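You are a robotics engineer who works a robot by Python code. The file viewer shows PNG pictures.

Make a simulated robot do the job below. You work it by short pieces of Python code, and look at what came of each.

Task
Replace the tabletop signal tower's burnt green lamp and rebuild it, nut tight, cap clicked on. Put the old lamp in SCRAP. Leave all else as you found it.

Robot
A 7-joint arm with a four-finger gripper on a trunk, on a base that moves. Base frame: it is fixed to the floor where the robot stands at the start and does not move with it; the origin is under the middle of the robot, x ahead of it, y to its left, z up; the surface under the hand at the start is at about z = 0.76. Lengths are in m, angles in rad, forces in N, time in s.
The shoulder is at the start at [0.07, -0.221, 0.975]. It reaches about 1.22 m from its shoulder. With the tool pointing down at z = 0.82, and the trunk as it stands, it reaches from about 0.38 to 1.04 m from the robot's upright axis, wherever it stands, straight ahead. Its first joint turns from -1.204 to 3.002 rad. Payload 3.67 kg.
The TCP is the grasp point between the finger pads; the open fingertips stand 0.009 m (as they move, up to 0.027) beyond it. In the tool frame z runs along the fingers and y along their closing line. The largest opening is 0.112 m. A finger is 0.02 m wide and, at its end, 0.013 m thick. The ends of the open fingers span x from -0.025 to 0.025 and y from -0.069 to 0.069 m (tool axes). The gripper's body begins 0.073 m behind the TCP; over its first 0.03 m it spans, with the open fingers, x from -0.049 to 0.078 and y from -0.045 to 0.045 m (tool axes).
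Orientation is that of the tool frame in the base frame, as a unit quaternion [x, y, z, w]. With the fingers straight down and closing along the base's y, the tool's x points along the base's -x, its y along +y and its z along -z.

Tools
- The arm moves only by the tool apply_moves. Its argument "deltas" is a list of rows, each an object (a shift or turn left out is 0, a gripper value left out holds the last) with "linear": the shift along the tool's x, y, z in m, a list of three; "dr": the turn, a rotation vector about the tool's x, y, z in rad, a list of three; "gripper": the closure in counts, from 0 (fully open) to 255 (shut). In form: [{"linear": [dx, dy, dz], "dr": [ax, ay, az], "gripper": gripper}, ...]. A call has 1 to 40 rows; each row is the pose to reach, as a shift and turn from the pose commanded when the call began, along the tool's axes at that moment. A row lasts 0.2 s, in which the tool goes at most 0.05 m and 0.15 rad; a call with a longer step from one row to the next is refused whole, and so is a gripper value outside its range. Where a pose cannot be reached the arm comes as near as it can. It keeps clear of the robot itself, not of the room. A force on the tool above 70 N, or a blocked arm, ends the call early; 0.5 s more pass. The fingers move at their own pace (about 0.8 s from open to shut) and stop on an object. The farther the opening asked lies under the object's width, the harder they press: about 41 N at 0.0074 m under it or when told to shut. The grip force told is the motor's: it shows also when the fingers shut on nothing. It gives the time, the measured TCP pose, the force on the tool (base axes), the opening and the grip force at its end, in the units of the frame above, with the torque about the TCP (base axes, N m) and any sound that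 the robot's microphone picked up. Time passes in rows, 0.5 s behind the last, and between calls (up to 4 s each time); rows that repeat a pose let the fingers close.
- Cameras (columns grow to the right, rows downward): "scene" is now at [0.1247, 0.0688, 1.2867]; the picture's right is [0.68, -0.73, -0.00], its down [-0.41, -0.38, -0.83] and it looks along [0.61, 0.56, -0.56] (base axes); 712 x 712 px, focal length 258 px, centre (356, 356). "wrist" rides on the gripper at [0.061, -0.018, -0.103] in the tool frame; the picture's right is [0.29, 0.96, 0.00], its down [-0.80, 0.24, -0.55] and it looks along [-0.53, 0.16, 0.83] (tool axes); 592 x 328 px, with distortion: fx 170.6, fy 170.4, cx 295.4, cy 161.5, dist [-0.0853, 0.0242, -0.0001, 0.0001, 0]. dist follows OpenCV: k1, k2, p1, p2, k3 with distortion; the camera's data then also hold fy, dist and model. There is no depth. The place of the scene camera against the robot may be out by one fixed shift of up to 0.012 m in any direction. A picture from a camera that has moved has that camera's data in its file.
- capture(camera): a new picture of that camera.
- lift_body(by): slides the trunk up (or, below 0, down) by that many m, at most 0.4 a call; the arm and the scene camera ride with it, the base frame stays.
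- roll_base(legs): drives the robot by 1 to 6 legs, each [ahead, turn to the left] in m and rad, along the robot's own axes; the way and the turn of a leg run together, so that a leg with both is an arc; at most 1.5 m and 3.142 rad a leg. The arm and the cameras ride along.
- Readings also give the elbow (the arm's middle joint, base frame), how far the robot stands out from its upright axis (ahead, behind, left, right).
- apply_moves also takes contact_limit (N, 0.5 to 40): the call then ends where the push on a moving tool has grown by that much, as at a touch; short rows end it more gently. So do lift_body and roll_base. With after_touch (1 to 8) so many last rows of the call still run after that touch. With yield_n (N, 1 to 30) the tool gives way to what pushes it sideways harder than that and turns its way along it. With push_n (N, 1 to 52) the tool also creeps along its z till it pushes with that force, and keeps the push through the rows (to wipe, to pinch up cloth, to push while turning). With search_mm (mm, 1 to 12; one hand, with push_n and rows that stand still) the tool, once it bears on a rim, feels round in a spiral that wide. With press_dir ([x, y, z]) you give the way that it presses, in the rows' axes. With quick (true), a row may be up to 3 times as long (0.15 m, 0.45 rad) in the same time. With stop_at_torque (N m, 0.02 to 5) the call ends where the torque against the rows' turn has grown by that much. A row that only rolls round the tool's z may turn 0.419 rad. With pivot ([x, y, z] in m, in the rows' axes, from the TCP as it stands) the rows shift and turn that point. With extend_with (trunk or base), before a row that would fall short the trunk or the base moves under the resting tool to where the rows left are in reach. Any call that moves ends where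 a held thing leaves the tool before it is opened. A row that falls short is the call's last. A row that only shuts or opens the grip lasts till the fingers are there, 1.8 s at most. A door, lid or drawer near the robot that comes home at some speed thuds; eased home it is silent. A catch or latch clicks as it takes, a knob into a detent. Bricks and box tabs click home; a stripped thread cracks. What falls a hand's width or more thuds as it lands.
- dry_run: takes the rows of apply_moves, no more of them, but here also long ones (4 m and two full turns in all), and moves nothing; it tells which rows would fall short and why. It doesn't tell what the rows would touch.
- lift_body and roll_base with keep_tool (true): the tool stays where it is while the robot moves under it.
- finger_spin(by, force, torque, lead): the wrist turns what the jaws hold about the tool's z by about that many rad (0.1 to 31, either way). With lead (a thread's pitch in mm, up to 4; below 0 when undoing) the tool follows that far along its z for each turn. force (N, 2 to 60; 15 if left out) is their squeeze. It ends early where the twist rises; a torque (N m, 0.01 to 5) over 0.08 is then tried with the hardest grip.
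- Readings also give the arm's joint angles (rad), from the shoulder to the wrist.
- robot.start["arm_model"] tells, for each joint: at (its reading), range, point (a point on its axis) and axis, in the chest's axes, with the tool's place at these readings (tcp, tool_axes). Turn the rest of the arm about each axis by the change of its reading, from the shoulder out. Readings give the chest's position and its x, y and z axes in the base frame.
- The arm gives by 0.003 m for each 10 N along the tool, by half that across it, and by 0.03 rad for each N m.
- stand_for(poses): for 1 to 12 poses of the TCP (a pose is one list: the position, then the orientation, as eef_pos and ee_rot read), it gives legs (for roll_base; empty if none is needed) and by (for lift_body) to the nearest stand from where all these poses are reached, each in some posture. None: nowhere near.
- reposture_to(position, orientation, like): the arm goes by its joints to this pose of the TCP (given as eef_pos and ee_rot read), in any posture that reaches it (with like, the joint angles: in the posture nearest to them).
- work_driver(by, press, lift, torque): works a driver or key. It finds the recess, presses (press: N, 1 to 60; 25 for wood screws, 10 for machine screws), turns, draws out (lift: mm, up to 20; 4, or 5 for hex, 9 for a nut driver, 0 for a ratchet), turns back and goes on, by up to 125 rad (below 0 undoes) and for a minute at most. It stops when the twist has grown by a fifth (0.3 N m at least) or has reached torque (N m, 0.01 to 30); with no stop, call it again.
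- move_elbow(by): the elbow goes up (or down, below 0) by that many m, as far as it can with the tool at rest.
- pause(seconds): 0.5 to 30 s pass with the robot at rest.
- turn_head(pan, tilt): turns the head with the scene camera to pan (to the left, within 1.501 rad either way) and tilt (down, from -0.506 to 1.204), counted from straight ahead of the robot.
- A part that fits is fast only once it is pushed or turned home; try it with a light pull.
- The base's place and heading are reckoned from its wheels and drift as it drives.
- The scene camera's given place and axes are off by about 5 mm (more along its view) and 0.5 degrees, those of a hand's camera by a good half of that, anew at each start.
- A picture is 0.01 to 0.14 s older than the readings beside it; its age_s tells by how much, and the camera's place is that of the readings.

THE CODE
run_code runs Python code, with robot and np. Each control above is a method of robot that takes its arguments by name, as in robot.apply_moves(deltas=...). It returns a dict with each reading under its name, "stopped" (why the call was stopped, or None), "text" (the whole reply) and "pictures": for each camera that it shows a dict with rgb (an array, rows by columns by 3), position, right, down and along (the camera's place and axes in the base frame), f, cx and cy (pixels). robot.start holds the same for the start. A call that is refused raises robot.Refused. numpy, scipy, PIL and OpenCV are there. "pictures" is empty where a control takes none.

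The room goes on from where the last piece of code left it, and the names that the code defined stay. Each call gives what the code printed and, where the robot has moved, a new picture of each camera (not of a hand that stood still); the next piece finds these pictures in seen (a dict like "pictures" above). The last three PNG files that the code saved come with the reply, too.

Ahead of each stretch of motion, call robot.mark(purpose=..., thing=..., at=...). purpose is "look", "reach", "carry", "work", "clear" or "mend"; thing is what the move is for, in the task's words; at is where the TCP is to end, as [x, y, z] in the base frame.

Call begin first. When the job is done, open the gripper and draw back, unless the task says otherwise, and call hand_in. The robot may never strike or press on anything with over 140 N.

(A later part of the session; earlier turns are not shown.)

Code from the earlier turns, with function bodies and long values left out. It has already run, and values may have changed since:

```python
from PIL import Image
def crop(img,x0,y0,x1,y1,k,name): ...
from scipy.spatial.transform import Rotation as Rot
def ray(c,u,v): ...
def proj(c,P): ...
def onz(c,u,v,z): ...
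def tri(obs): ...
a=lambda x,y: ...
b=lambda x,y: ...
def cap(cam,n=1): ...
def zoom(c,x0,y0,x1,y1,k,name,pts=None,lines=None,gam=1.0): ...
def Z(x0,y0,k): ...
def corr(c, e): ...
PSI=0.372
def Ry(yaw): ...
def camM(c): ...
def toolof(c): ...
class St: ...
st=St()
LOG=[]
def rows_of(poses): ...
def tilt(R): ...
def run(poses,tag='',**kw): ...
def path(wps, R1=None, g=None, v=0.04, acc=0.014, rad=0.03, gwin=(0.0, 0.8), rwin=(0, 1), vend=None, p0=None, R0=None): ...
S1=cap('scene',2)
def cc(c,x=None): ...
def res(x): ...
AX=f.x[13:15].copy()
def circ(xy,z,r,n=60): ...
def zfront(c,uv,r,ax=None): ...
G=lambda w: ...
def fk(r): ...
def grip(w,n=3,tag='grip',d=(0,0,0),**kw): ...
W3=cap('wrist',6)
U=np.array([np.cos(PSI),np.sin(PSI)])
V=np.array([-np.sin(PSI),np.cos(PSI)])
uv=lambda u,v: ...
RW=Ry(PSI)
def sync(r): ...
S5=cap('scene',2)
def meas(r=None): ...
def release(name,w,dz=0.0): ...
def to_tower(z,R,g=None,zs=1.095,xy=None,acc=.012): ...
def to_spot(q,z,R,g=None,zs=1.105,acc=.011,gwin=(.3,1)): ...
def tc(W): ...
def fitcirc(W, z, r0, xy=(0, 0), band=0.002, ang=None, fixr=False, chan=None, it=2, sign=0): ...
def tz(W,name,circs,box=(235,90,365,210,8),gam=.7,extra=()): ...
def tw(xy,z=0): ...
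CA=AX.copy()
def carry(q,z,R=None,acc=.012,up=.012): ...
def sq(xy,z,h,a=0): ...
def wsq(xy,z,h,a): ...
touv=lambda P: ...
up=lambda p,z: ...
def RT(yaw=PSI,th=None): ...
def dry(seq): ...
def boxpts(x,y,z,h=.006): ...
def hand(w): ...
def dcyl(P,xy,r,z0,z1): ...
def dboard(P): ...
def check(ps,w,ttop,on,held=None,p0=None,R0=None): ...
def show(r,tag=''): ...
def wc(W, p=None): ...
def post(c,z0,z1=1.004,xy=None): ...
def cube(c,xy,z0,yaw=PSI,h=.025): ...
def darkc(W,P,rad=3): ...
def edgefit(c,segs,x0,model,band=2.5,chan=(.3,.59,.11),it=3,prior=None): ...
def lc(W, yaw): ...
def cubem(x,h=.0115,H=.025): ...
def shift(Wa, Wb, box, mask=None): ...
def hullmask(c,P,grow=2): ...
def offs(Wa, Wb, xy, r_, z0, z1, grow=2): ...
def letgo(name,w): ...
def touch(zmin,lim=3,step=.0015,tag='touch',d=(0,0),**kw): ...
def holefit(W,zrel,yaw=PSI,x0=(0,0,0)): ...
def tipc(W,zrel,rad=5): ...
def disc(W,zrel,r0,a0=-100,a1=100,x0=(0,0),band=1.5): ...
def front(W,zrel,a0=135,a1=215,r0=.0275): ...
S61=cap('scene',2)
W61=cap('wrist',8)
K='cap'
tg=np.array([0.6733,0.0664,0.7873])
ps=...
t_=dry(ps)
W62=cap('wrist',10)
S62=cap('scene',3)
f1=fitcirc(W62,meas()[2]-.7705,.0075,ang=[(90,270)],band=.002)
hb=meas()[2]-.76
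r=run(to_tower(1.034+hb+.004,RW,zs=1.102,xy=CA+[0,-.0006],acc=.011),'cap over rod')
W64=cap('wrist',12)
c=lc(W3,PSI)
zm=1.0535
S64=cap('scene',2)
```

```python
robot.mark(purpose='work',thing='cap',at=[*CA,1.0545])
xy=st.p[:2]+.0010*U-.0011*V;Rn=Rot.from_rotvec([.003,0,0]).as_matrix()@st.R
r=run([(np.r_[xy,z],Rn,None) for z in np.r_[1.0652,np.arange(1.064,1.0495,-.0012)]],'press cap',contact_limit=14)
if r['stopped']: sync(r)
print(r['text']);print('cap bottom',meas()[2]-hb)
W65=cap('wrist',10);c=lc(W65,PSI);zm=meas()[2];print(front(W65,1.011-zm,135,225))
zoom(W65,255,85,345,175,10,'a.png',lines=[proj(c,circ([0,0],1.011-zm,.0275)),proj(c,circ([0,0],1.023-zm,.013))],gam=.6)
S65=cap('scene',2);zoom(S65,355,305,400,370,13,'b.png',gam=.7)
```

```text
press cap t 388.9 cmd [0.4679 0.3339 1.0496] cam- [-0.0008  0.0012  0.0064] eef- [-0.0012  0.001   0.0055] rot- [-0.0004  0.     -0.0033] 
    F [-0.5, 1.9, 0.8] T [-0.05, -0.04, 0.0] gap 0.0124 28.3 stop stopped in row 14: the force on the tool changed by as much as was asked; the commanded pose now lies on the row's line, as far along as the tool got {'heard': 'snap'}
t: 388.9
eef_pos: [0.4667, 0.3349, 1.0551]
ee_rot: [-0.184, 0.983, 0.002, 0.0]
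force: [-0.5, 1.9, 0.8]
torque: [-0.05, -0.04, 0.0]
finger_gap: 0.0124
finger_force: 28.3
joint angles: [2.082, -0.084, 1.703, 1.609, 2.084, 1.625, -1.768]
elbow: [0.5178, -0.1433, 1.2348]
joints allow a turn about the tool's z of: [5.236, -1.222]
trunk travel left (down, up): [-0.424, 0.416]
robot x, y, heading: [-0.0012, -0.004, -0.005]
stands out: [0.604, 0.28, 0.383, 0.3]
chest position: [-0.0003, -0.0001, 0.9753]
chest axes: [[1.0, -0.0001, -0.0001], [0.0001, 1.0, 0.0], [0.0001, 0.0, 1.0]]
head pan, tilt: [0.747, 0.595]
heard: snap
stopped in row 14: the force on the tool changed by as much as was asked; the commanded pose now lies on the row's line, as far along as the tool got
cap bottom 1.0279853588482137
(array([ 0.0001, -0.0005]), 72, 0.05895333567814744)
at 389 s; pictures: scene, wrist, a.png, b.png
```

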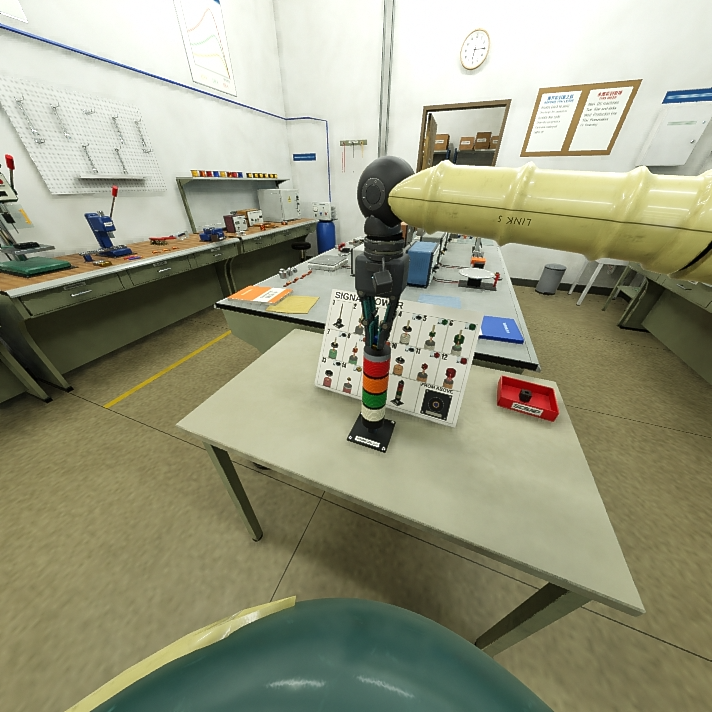

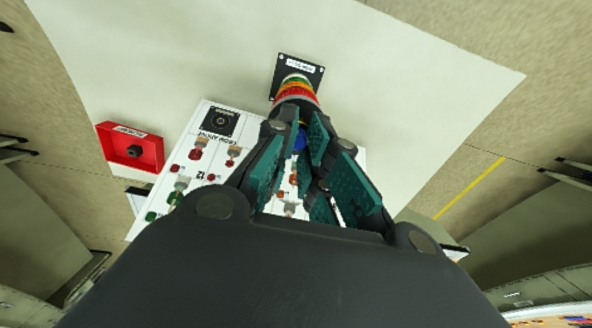

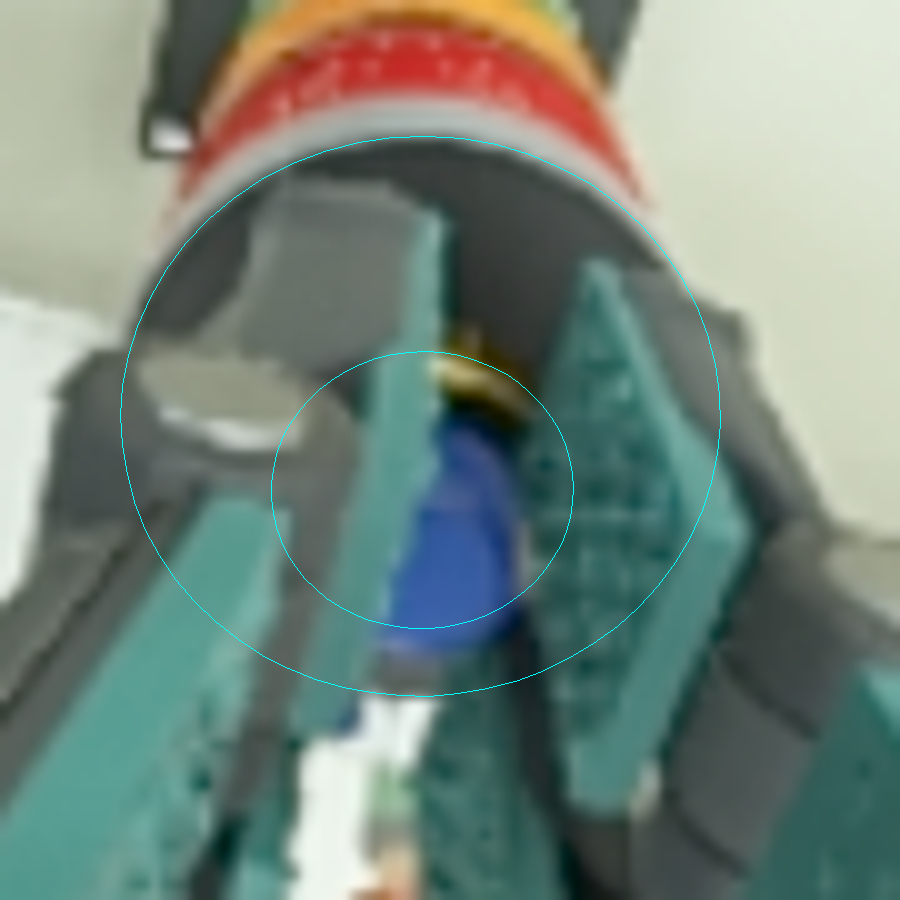

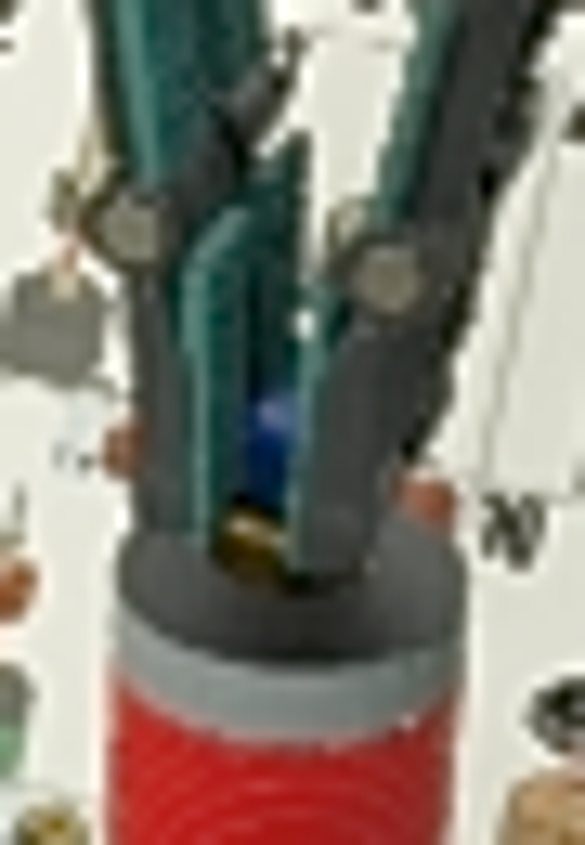

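```python
p1=st.p+[0,0,.0011]
r=run([(p1,st.R,None)]*4,'light pull')
print(r['text'])
```

```text
light pull t 389.7 cmd [0.4679 0.3339 1.0564] cam- [-0.0016  0.0017 -0.0012] eef- [-0.0013  0.001  -0.0013] rot- [ 0.0025 -0.0002 -0.0017] 
    F [0.1, 5.1, -2.2] T [0.07, -0.02, 0.01] gap 0.0124 28.6 stop  {'mean force': [0.05, 4.71, -1.33]}
t: 389.7
eef_pos: [0.4666, 0.3349, 1.0551]
ee_rot: [-0.184, 0.983, 0.004, 0.001]
force: [0.1, 5.1, -2.2]
mean force: [0.05, 4.71, -1.33]
torque: [0.07, -0.02, 0.01]
finger_gap: 0.0124
finger_force: 28.6
joint angles: [2.08, -0.08, 1.705, 1.613, 2.082, 1.621, -1.768]
elbow: [0.5158, -0.1433, 1.2318]
joints allow a turn about the tool's z of: [5.236, -1.222]
trunk travel left (down, up): [-0.424, 0.416]
robot x, y, heading: [-0.0012, -0.004, -0.005]
stands out: [0.604, 0.28, 0.383, 0.3]
chest position: [-0.0002, 0.0002, 0.9754]
chest axes: [[1.0, 0.0001, -0.0002], [-0.0001, 1.0, -0.0004], [0.0002, 0.0004, 1.0]]
head pan, tilt: [0.747, 0.595]
at 390 s; pictures: scene, wrist
```

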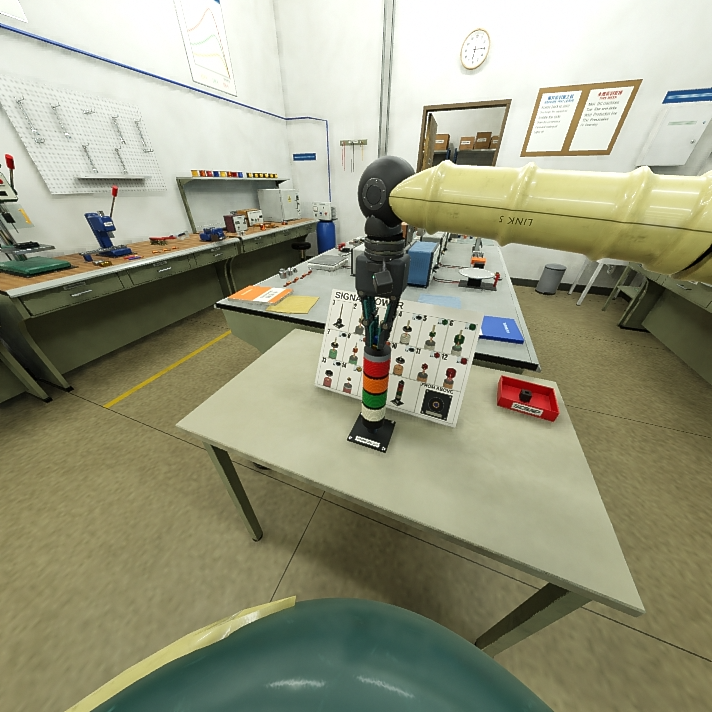

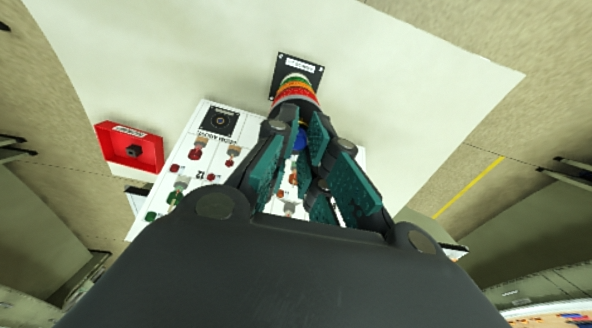

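```python
PE=np.r_[uv(-.07,-.09),1.16]
robot.mark(purpose='clear',thing='cap',at=PE.tolist())
p1=st.p+[-.0005,.0007,-.0008]
ps=[(p1,st.R,0)]*3+path([up(p1,1.135),PE],g=0,rad=.035,p0=p1)
r=run(ps,'clear');print(r['text'])
S66=cap('scene',3);W66=cap('wrist',8)
mod=[(1.0365,.0075),(1.0225,.013),(1.0105,.0275)]
A=np.hstack([S1['rgb'][325:460,340:410],S66['rgb'][325:460,340:410]])
Image.fromarray(A).resize((140*8,135*8),Image.BICUBIC).save('a.png')
zoom(S66,480,360,580,440,8,'b.png',gam=.8)
c=wc(W66);q=proj(c,np.r_[AX,1.0])[0].astype(int)
zoom(W66,q[0]-50,q[1]-55,q[0]+45,q[1]+40,9,'c.png',lines=[proj(c,circ(AX,z,r_)) for z,r_ in mod],gam=.7)
print([ (l[0],l[5].get('heard')) for l in LOG if l[5].get('heard')])
```

```text
clear t 392.4 cmd [0.4341 0.2259 1.16  ] cam- [-0.0013 -0.0004  0.0001] eef- [-0.0024  0.0003 -0.001 ] rot- [ 0.0046  0.0002 -0.002 ] 
    F [-0.2, 1.4, -0.3] T [0.0, 0.01, 0.01] gap 0.1119 0.1 stop  {}
t: 392.4
eef_pos: [0.4317, 0.2262, 1.159]
ee_rot: [-0.184, 0.983, 0.003, 0.001]
force: [-0.2, 1.4, -0.3]
torque: [0.0, 0.01, 0.01]
finger_gap: 0.1119
finger_force: 0.1
joint angles: [2.164, 0.103, 1.833, 1.735, 2.215, 1.74, -1.74]
elbow: [0.4941, -0.2385, 1.2767]
joints allow a turn about the tool's z of: [5.236, -1.396]
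trunk travel left (down, up): [-0.424, 0.416]
robot x, y, heading: [-0.0012, -0.004, -0.005]
stands out: [0.586, 0.28, 0.307, 0.314]
chest position: [-0.0003, -0.0001, 0.9754]
chest axes: [[1.0, 0.0, -0.0001], [0.0, 1.0, -0.0001], [0.0001, 0.0001, 1.0]]
head pan, tilt: [0.747, 0.595]
[('cap off', 'pop'), ('press cap', 'snap')]
at 392 s; pictures: scene, wrist, a.png, b.png, c.png
```

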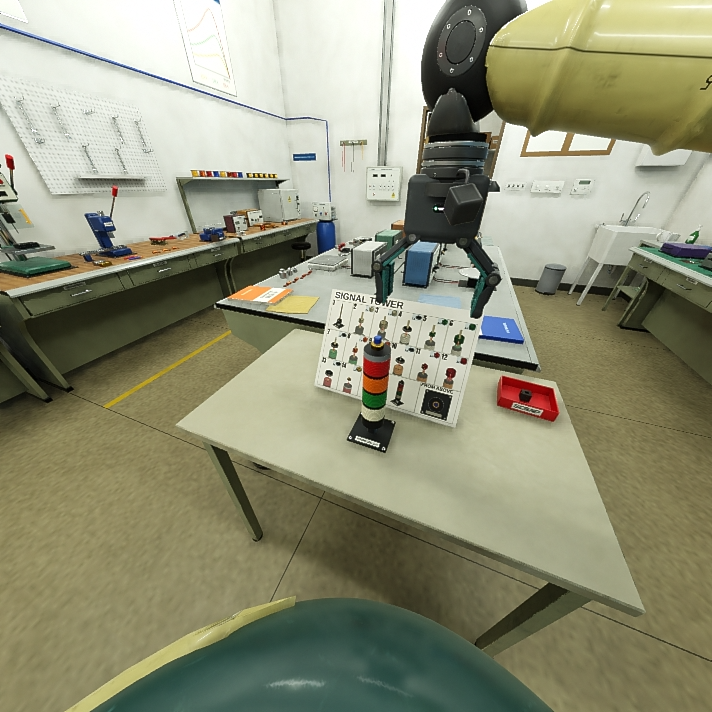

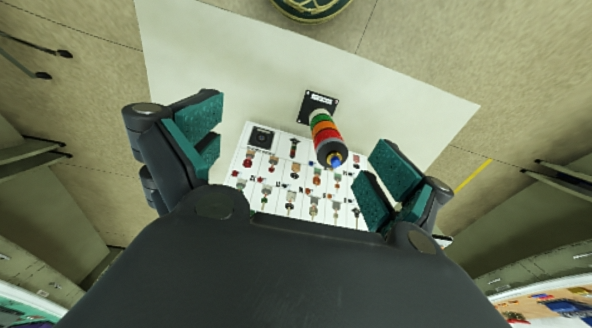

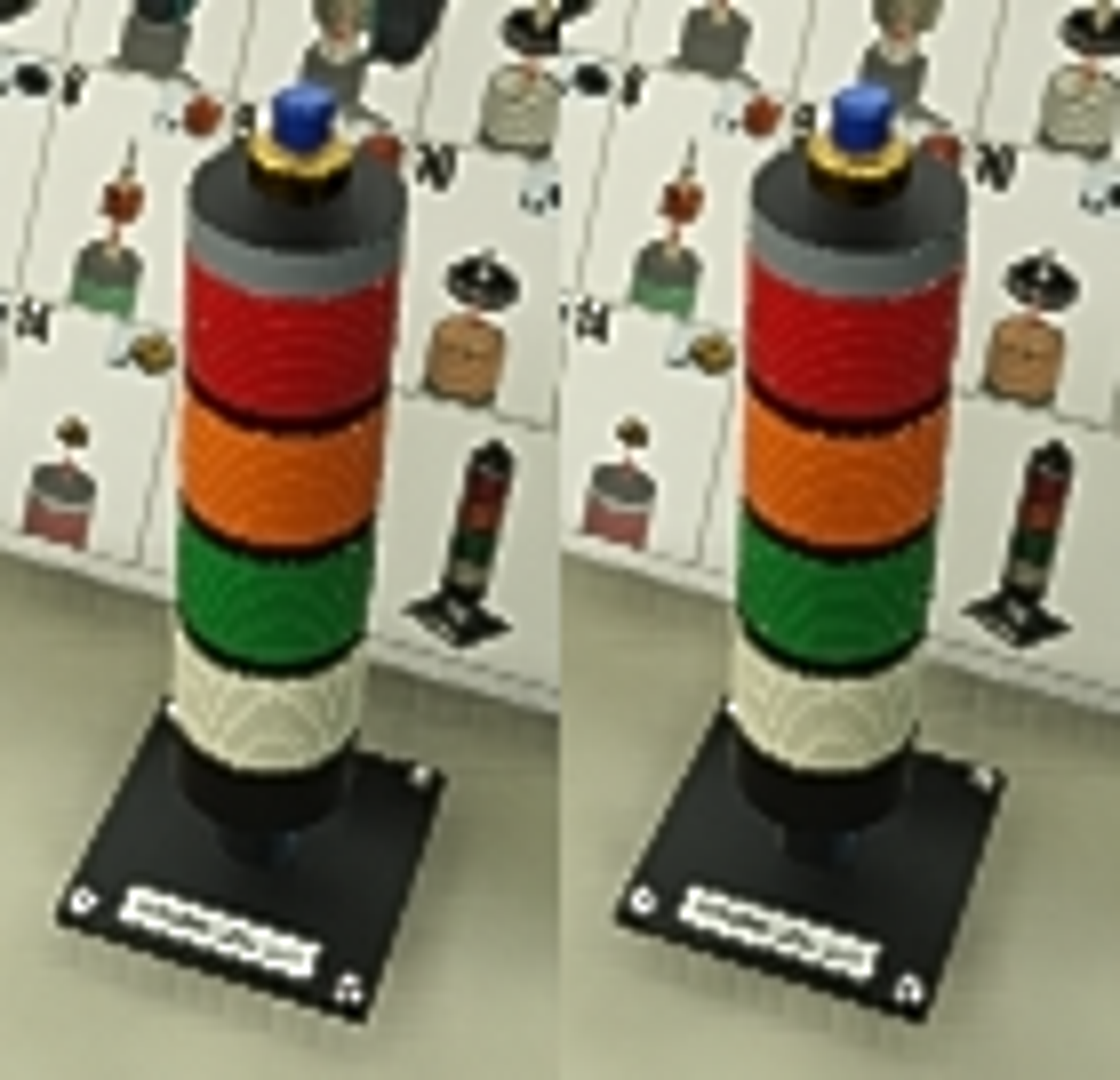

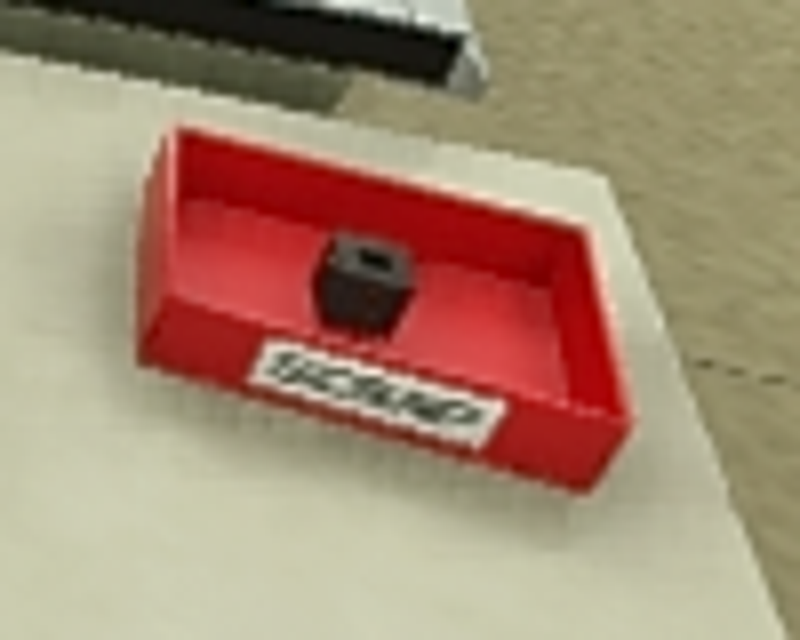

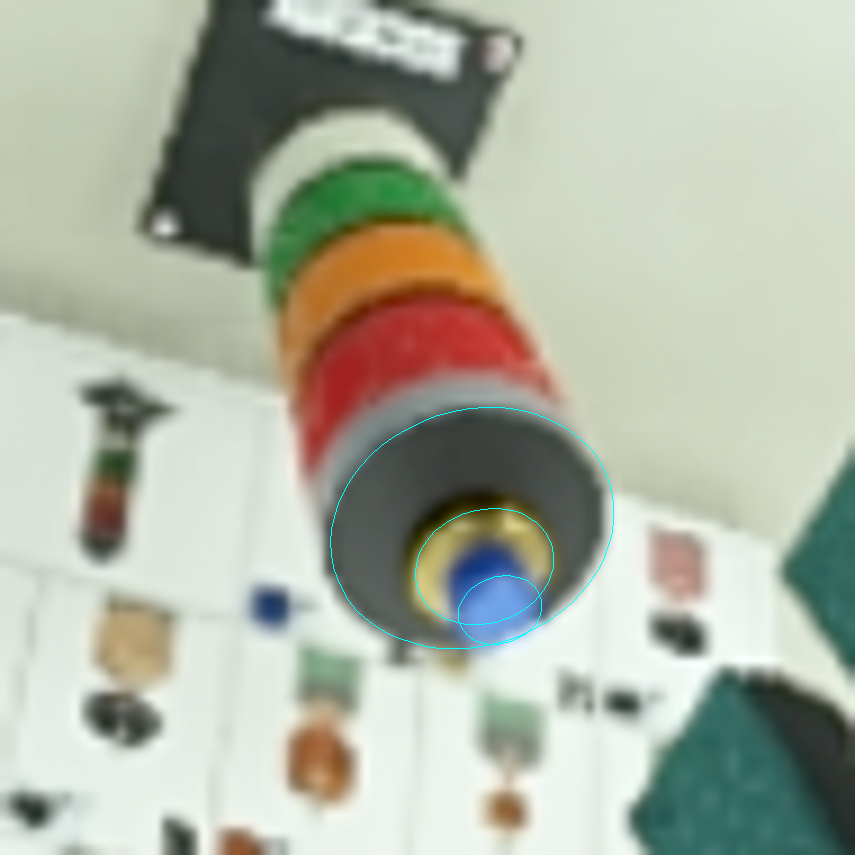

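Request:
hand_in()

```text
Handed in.
```

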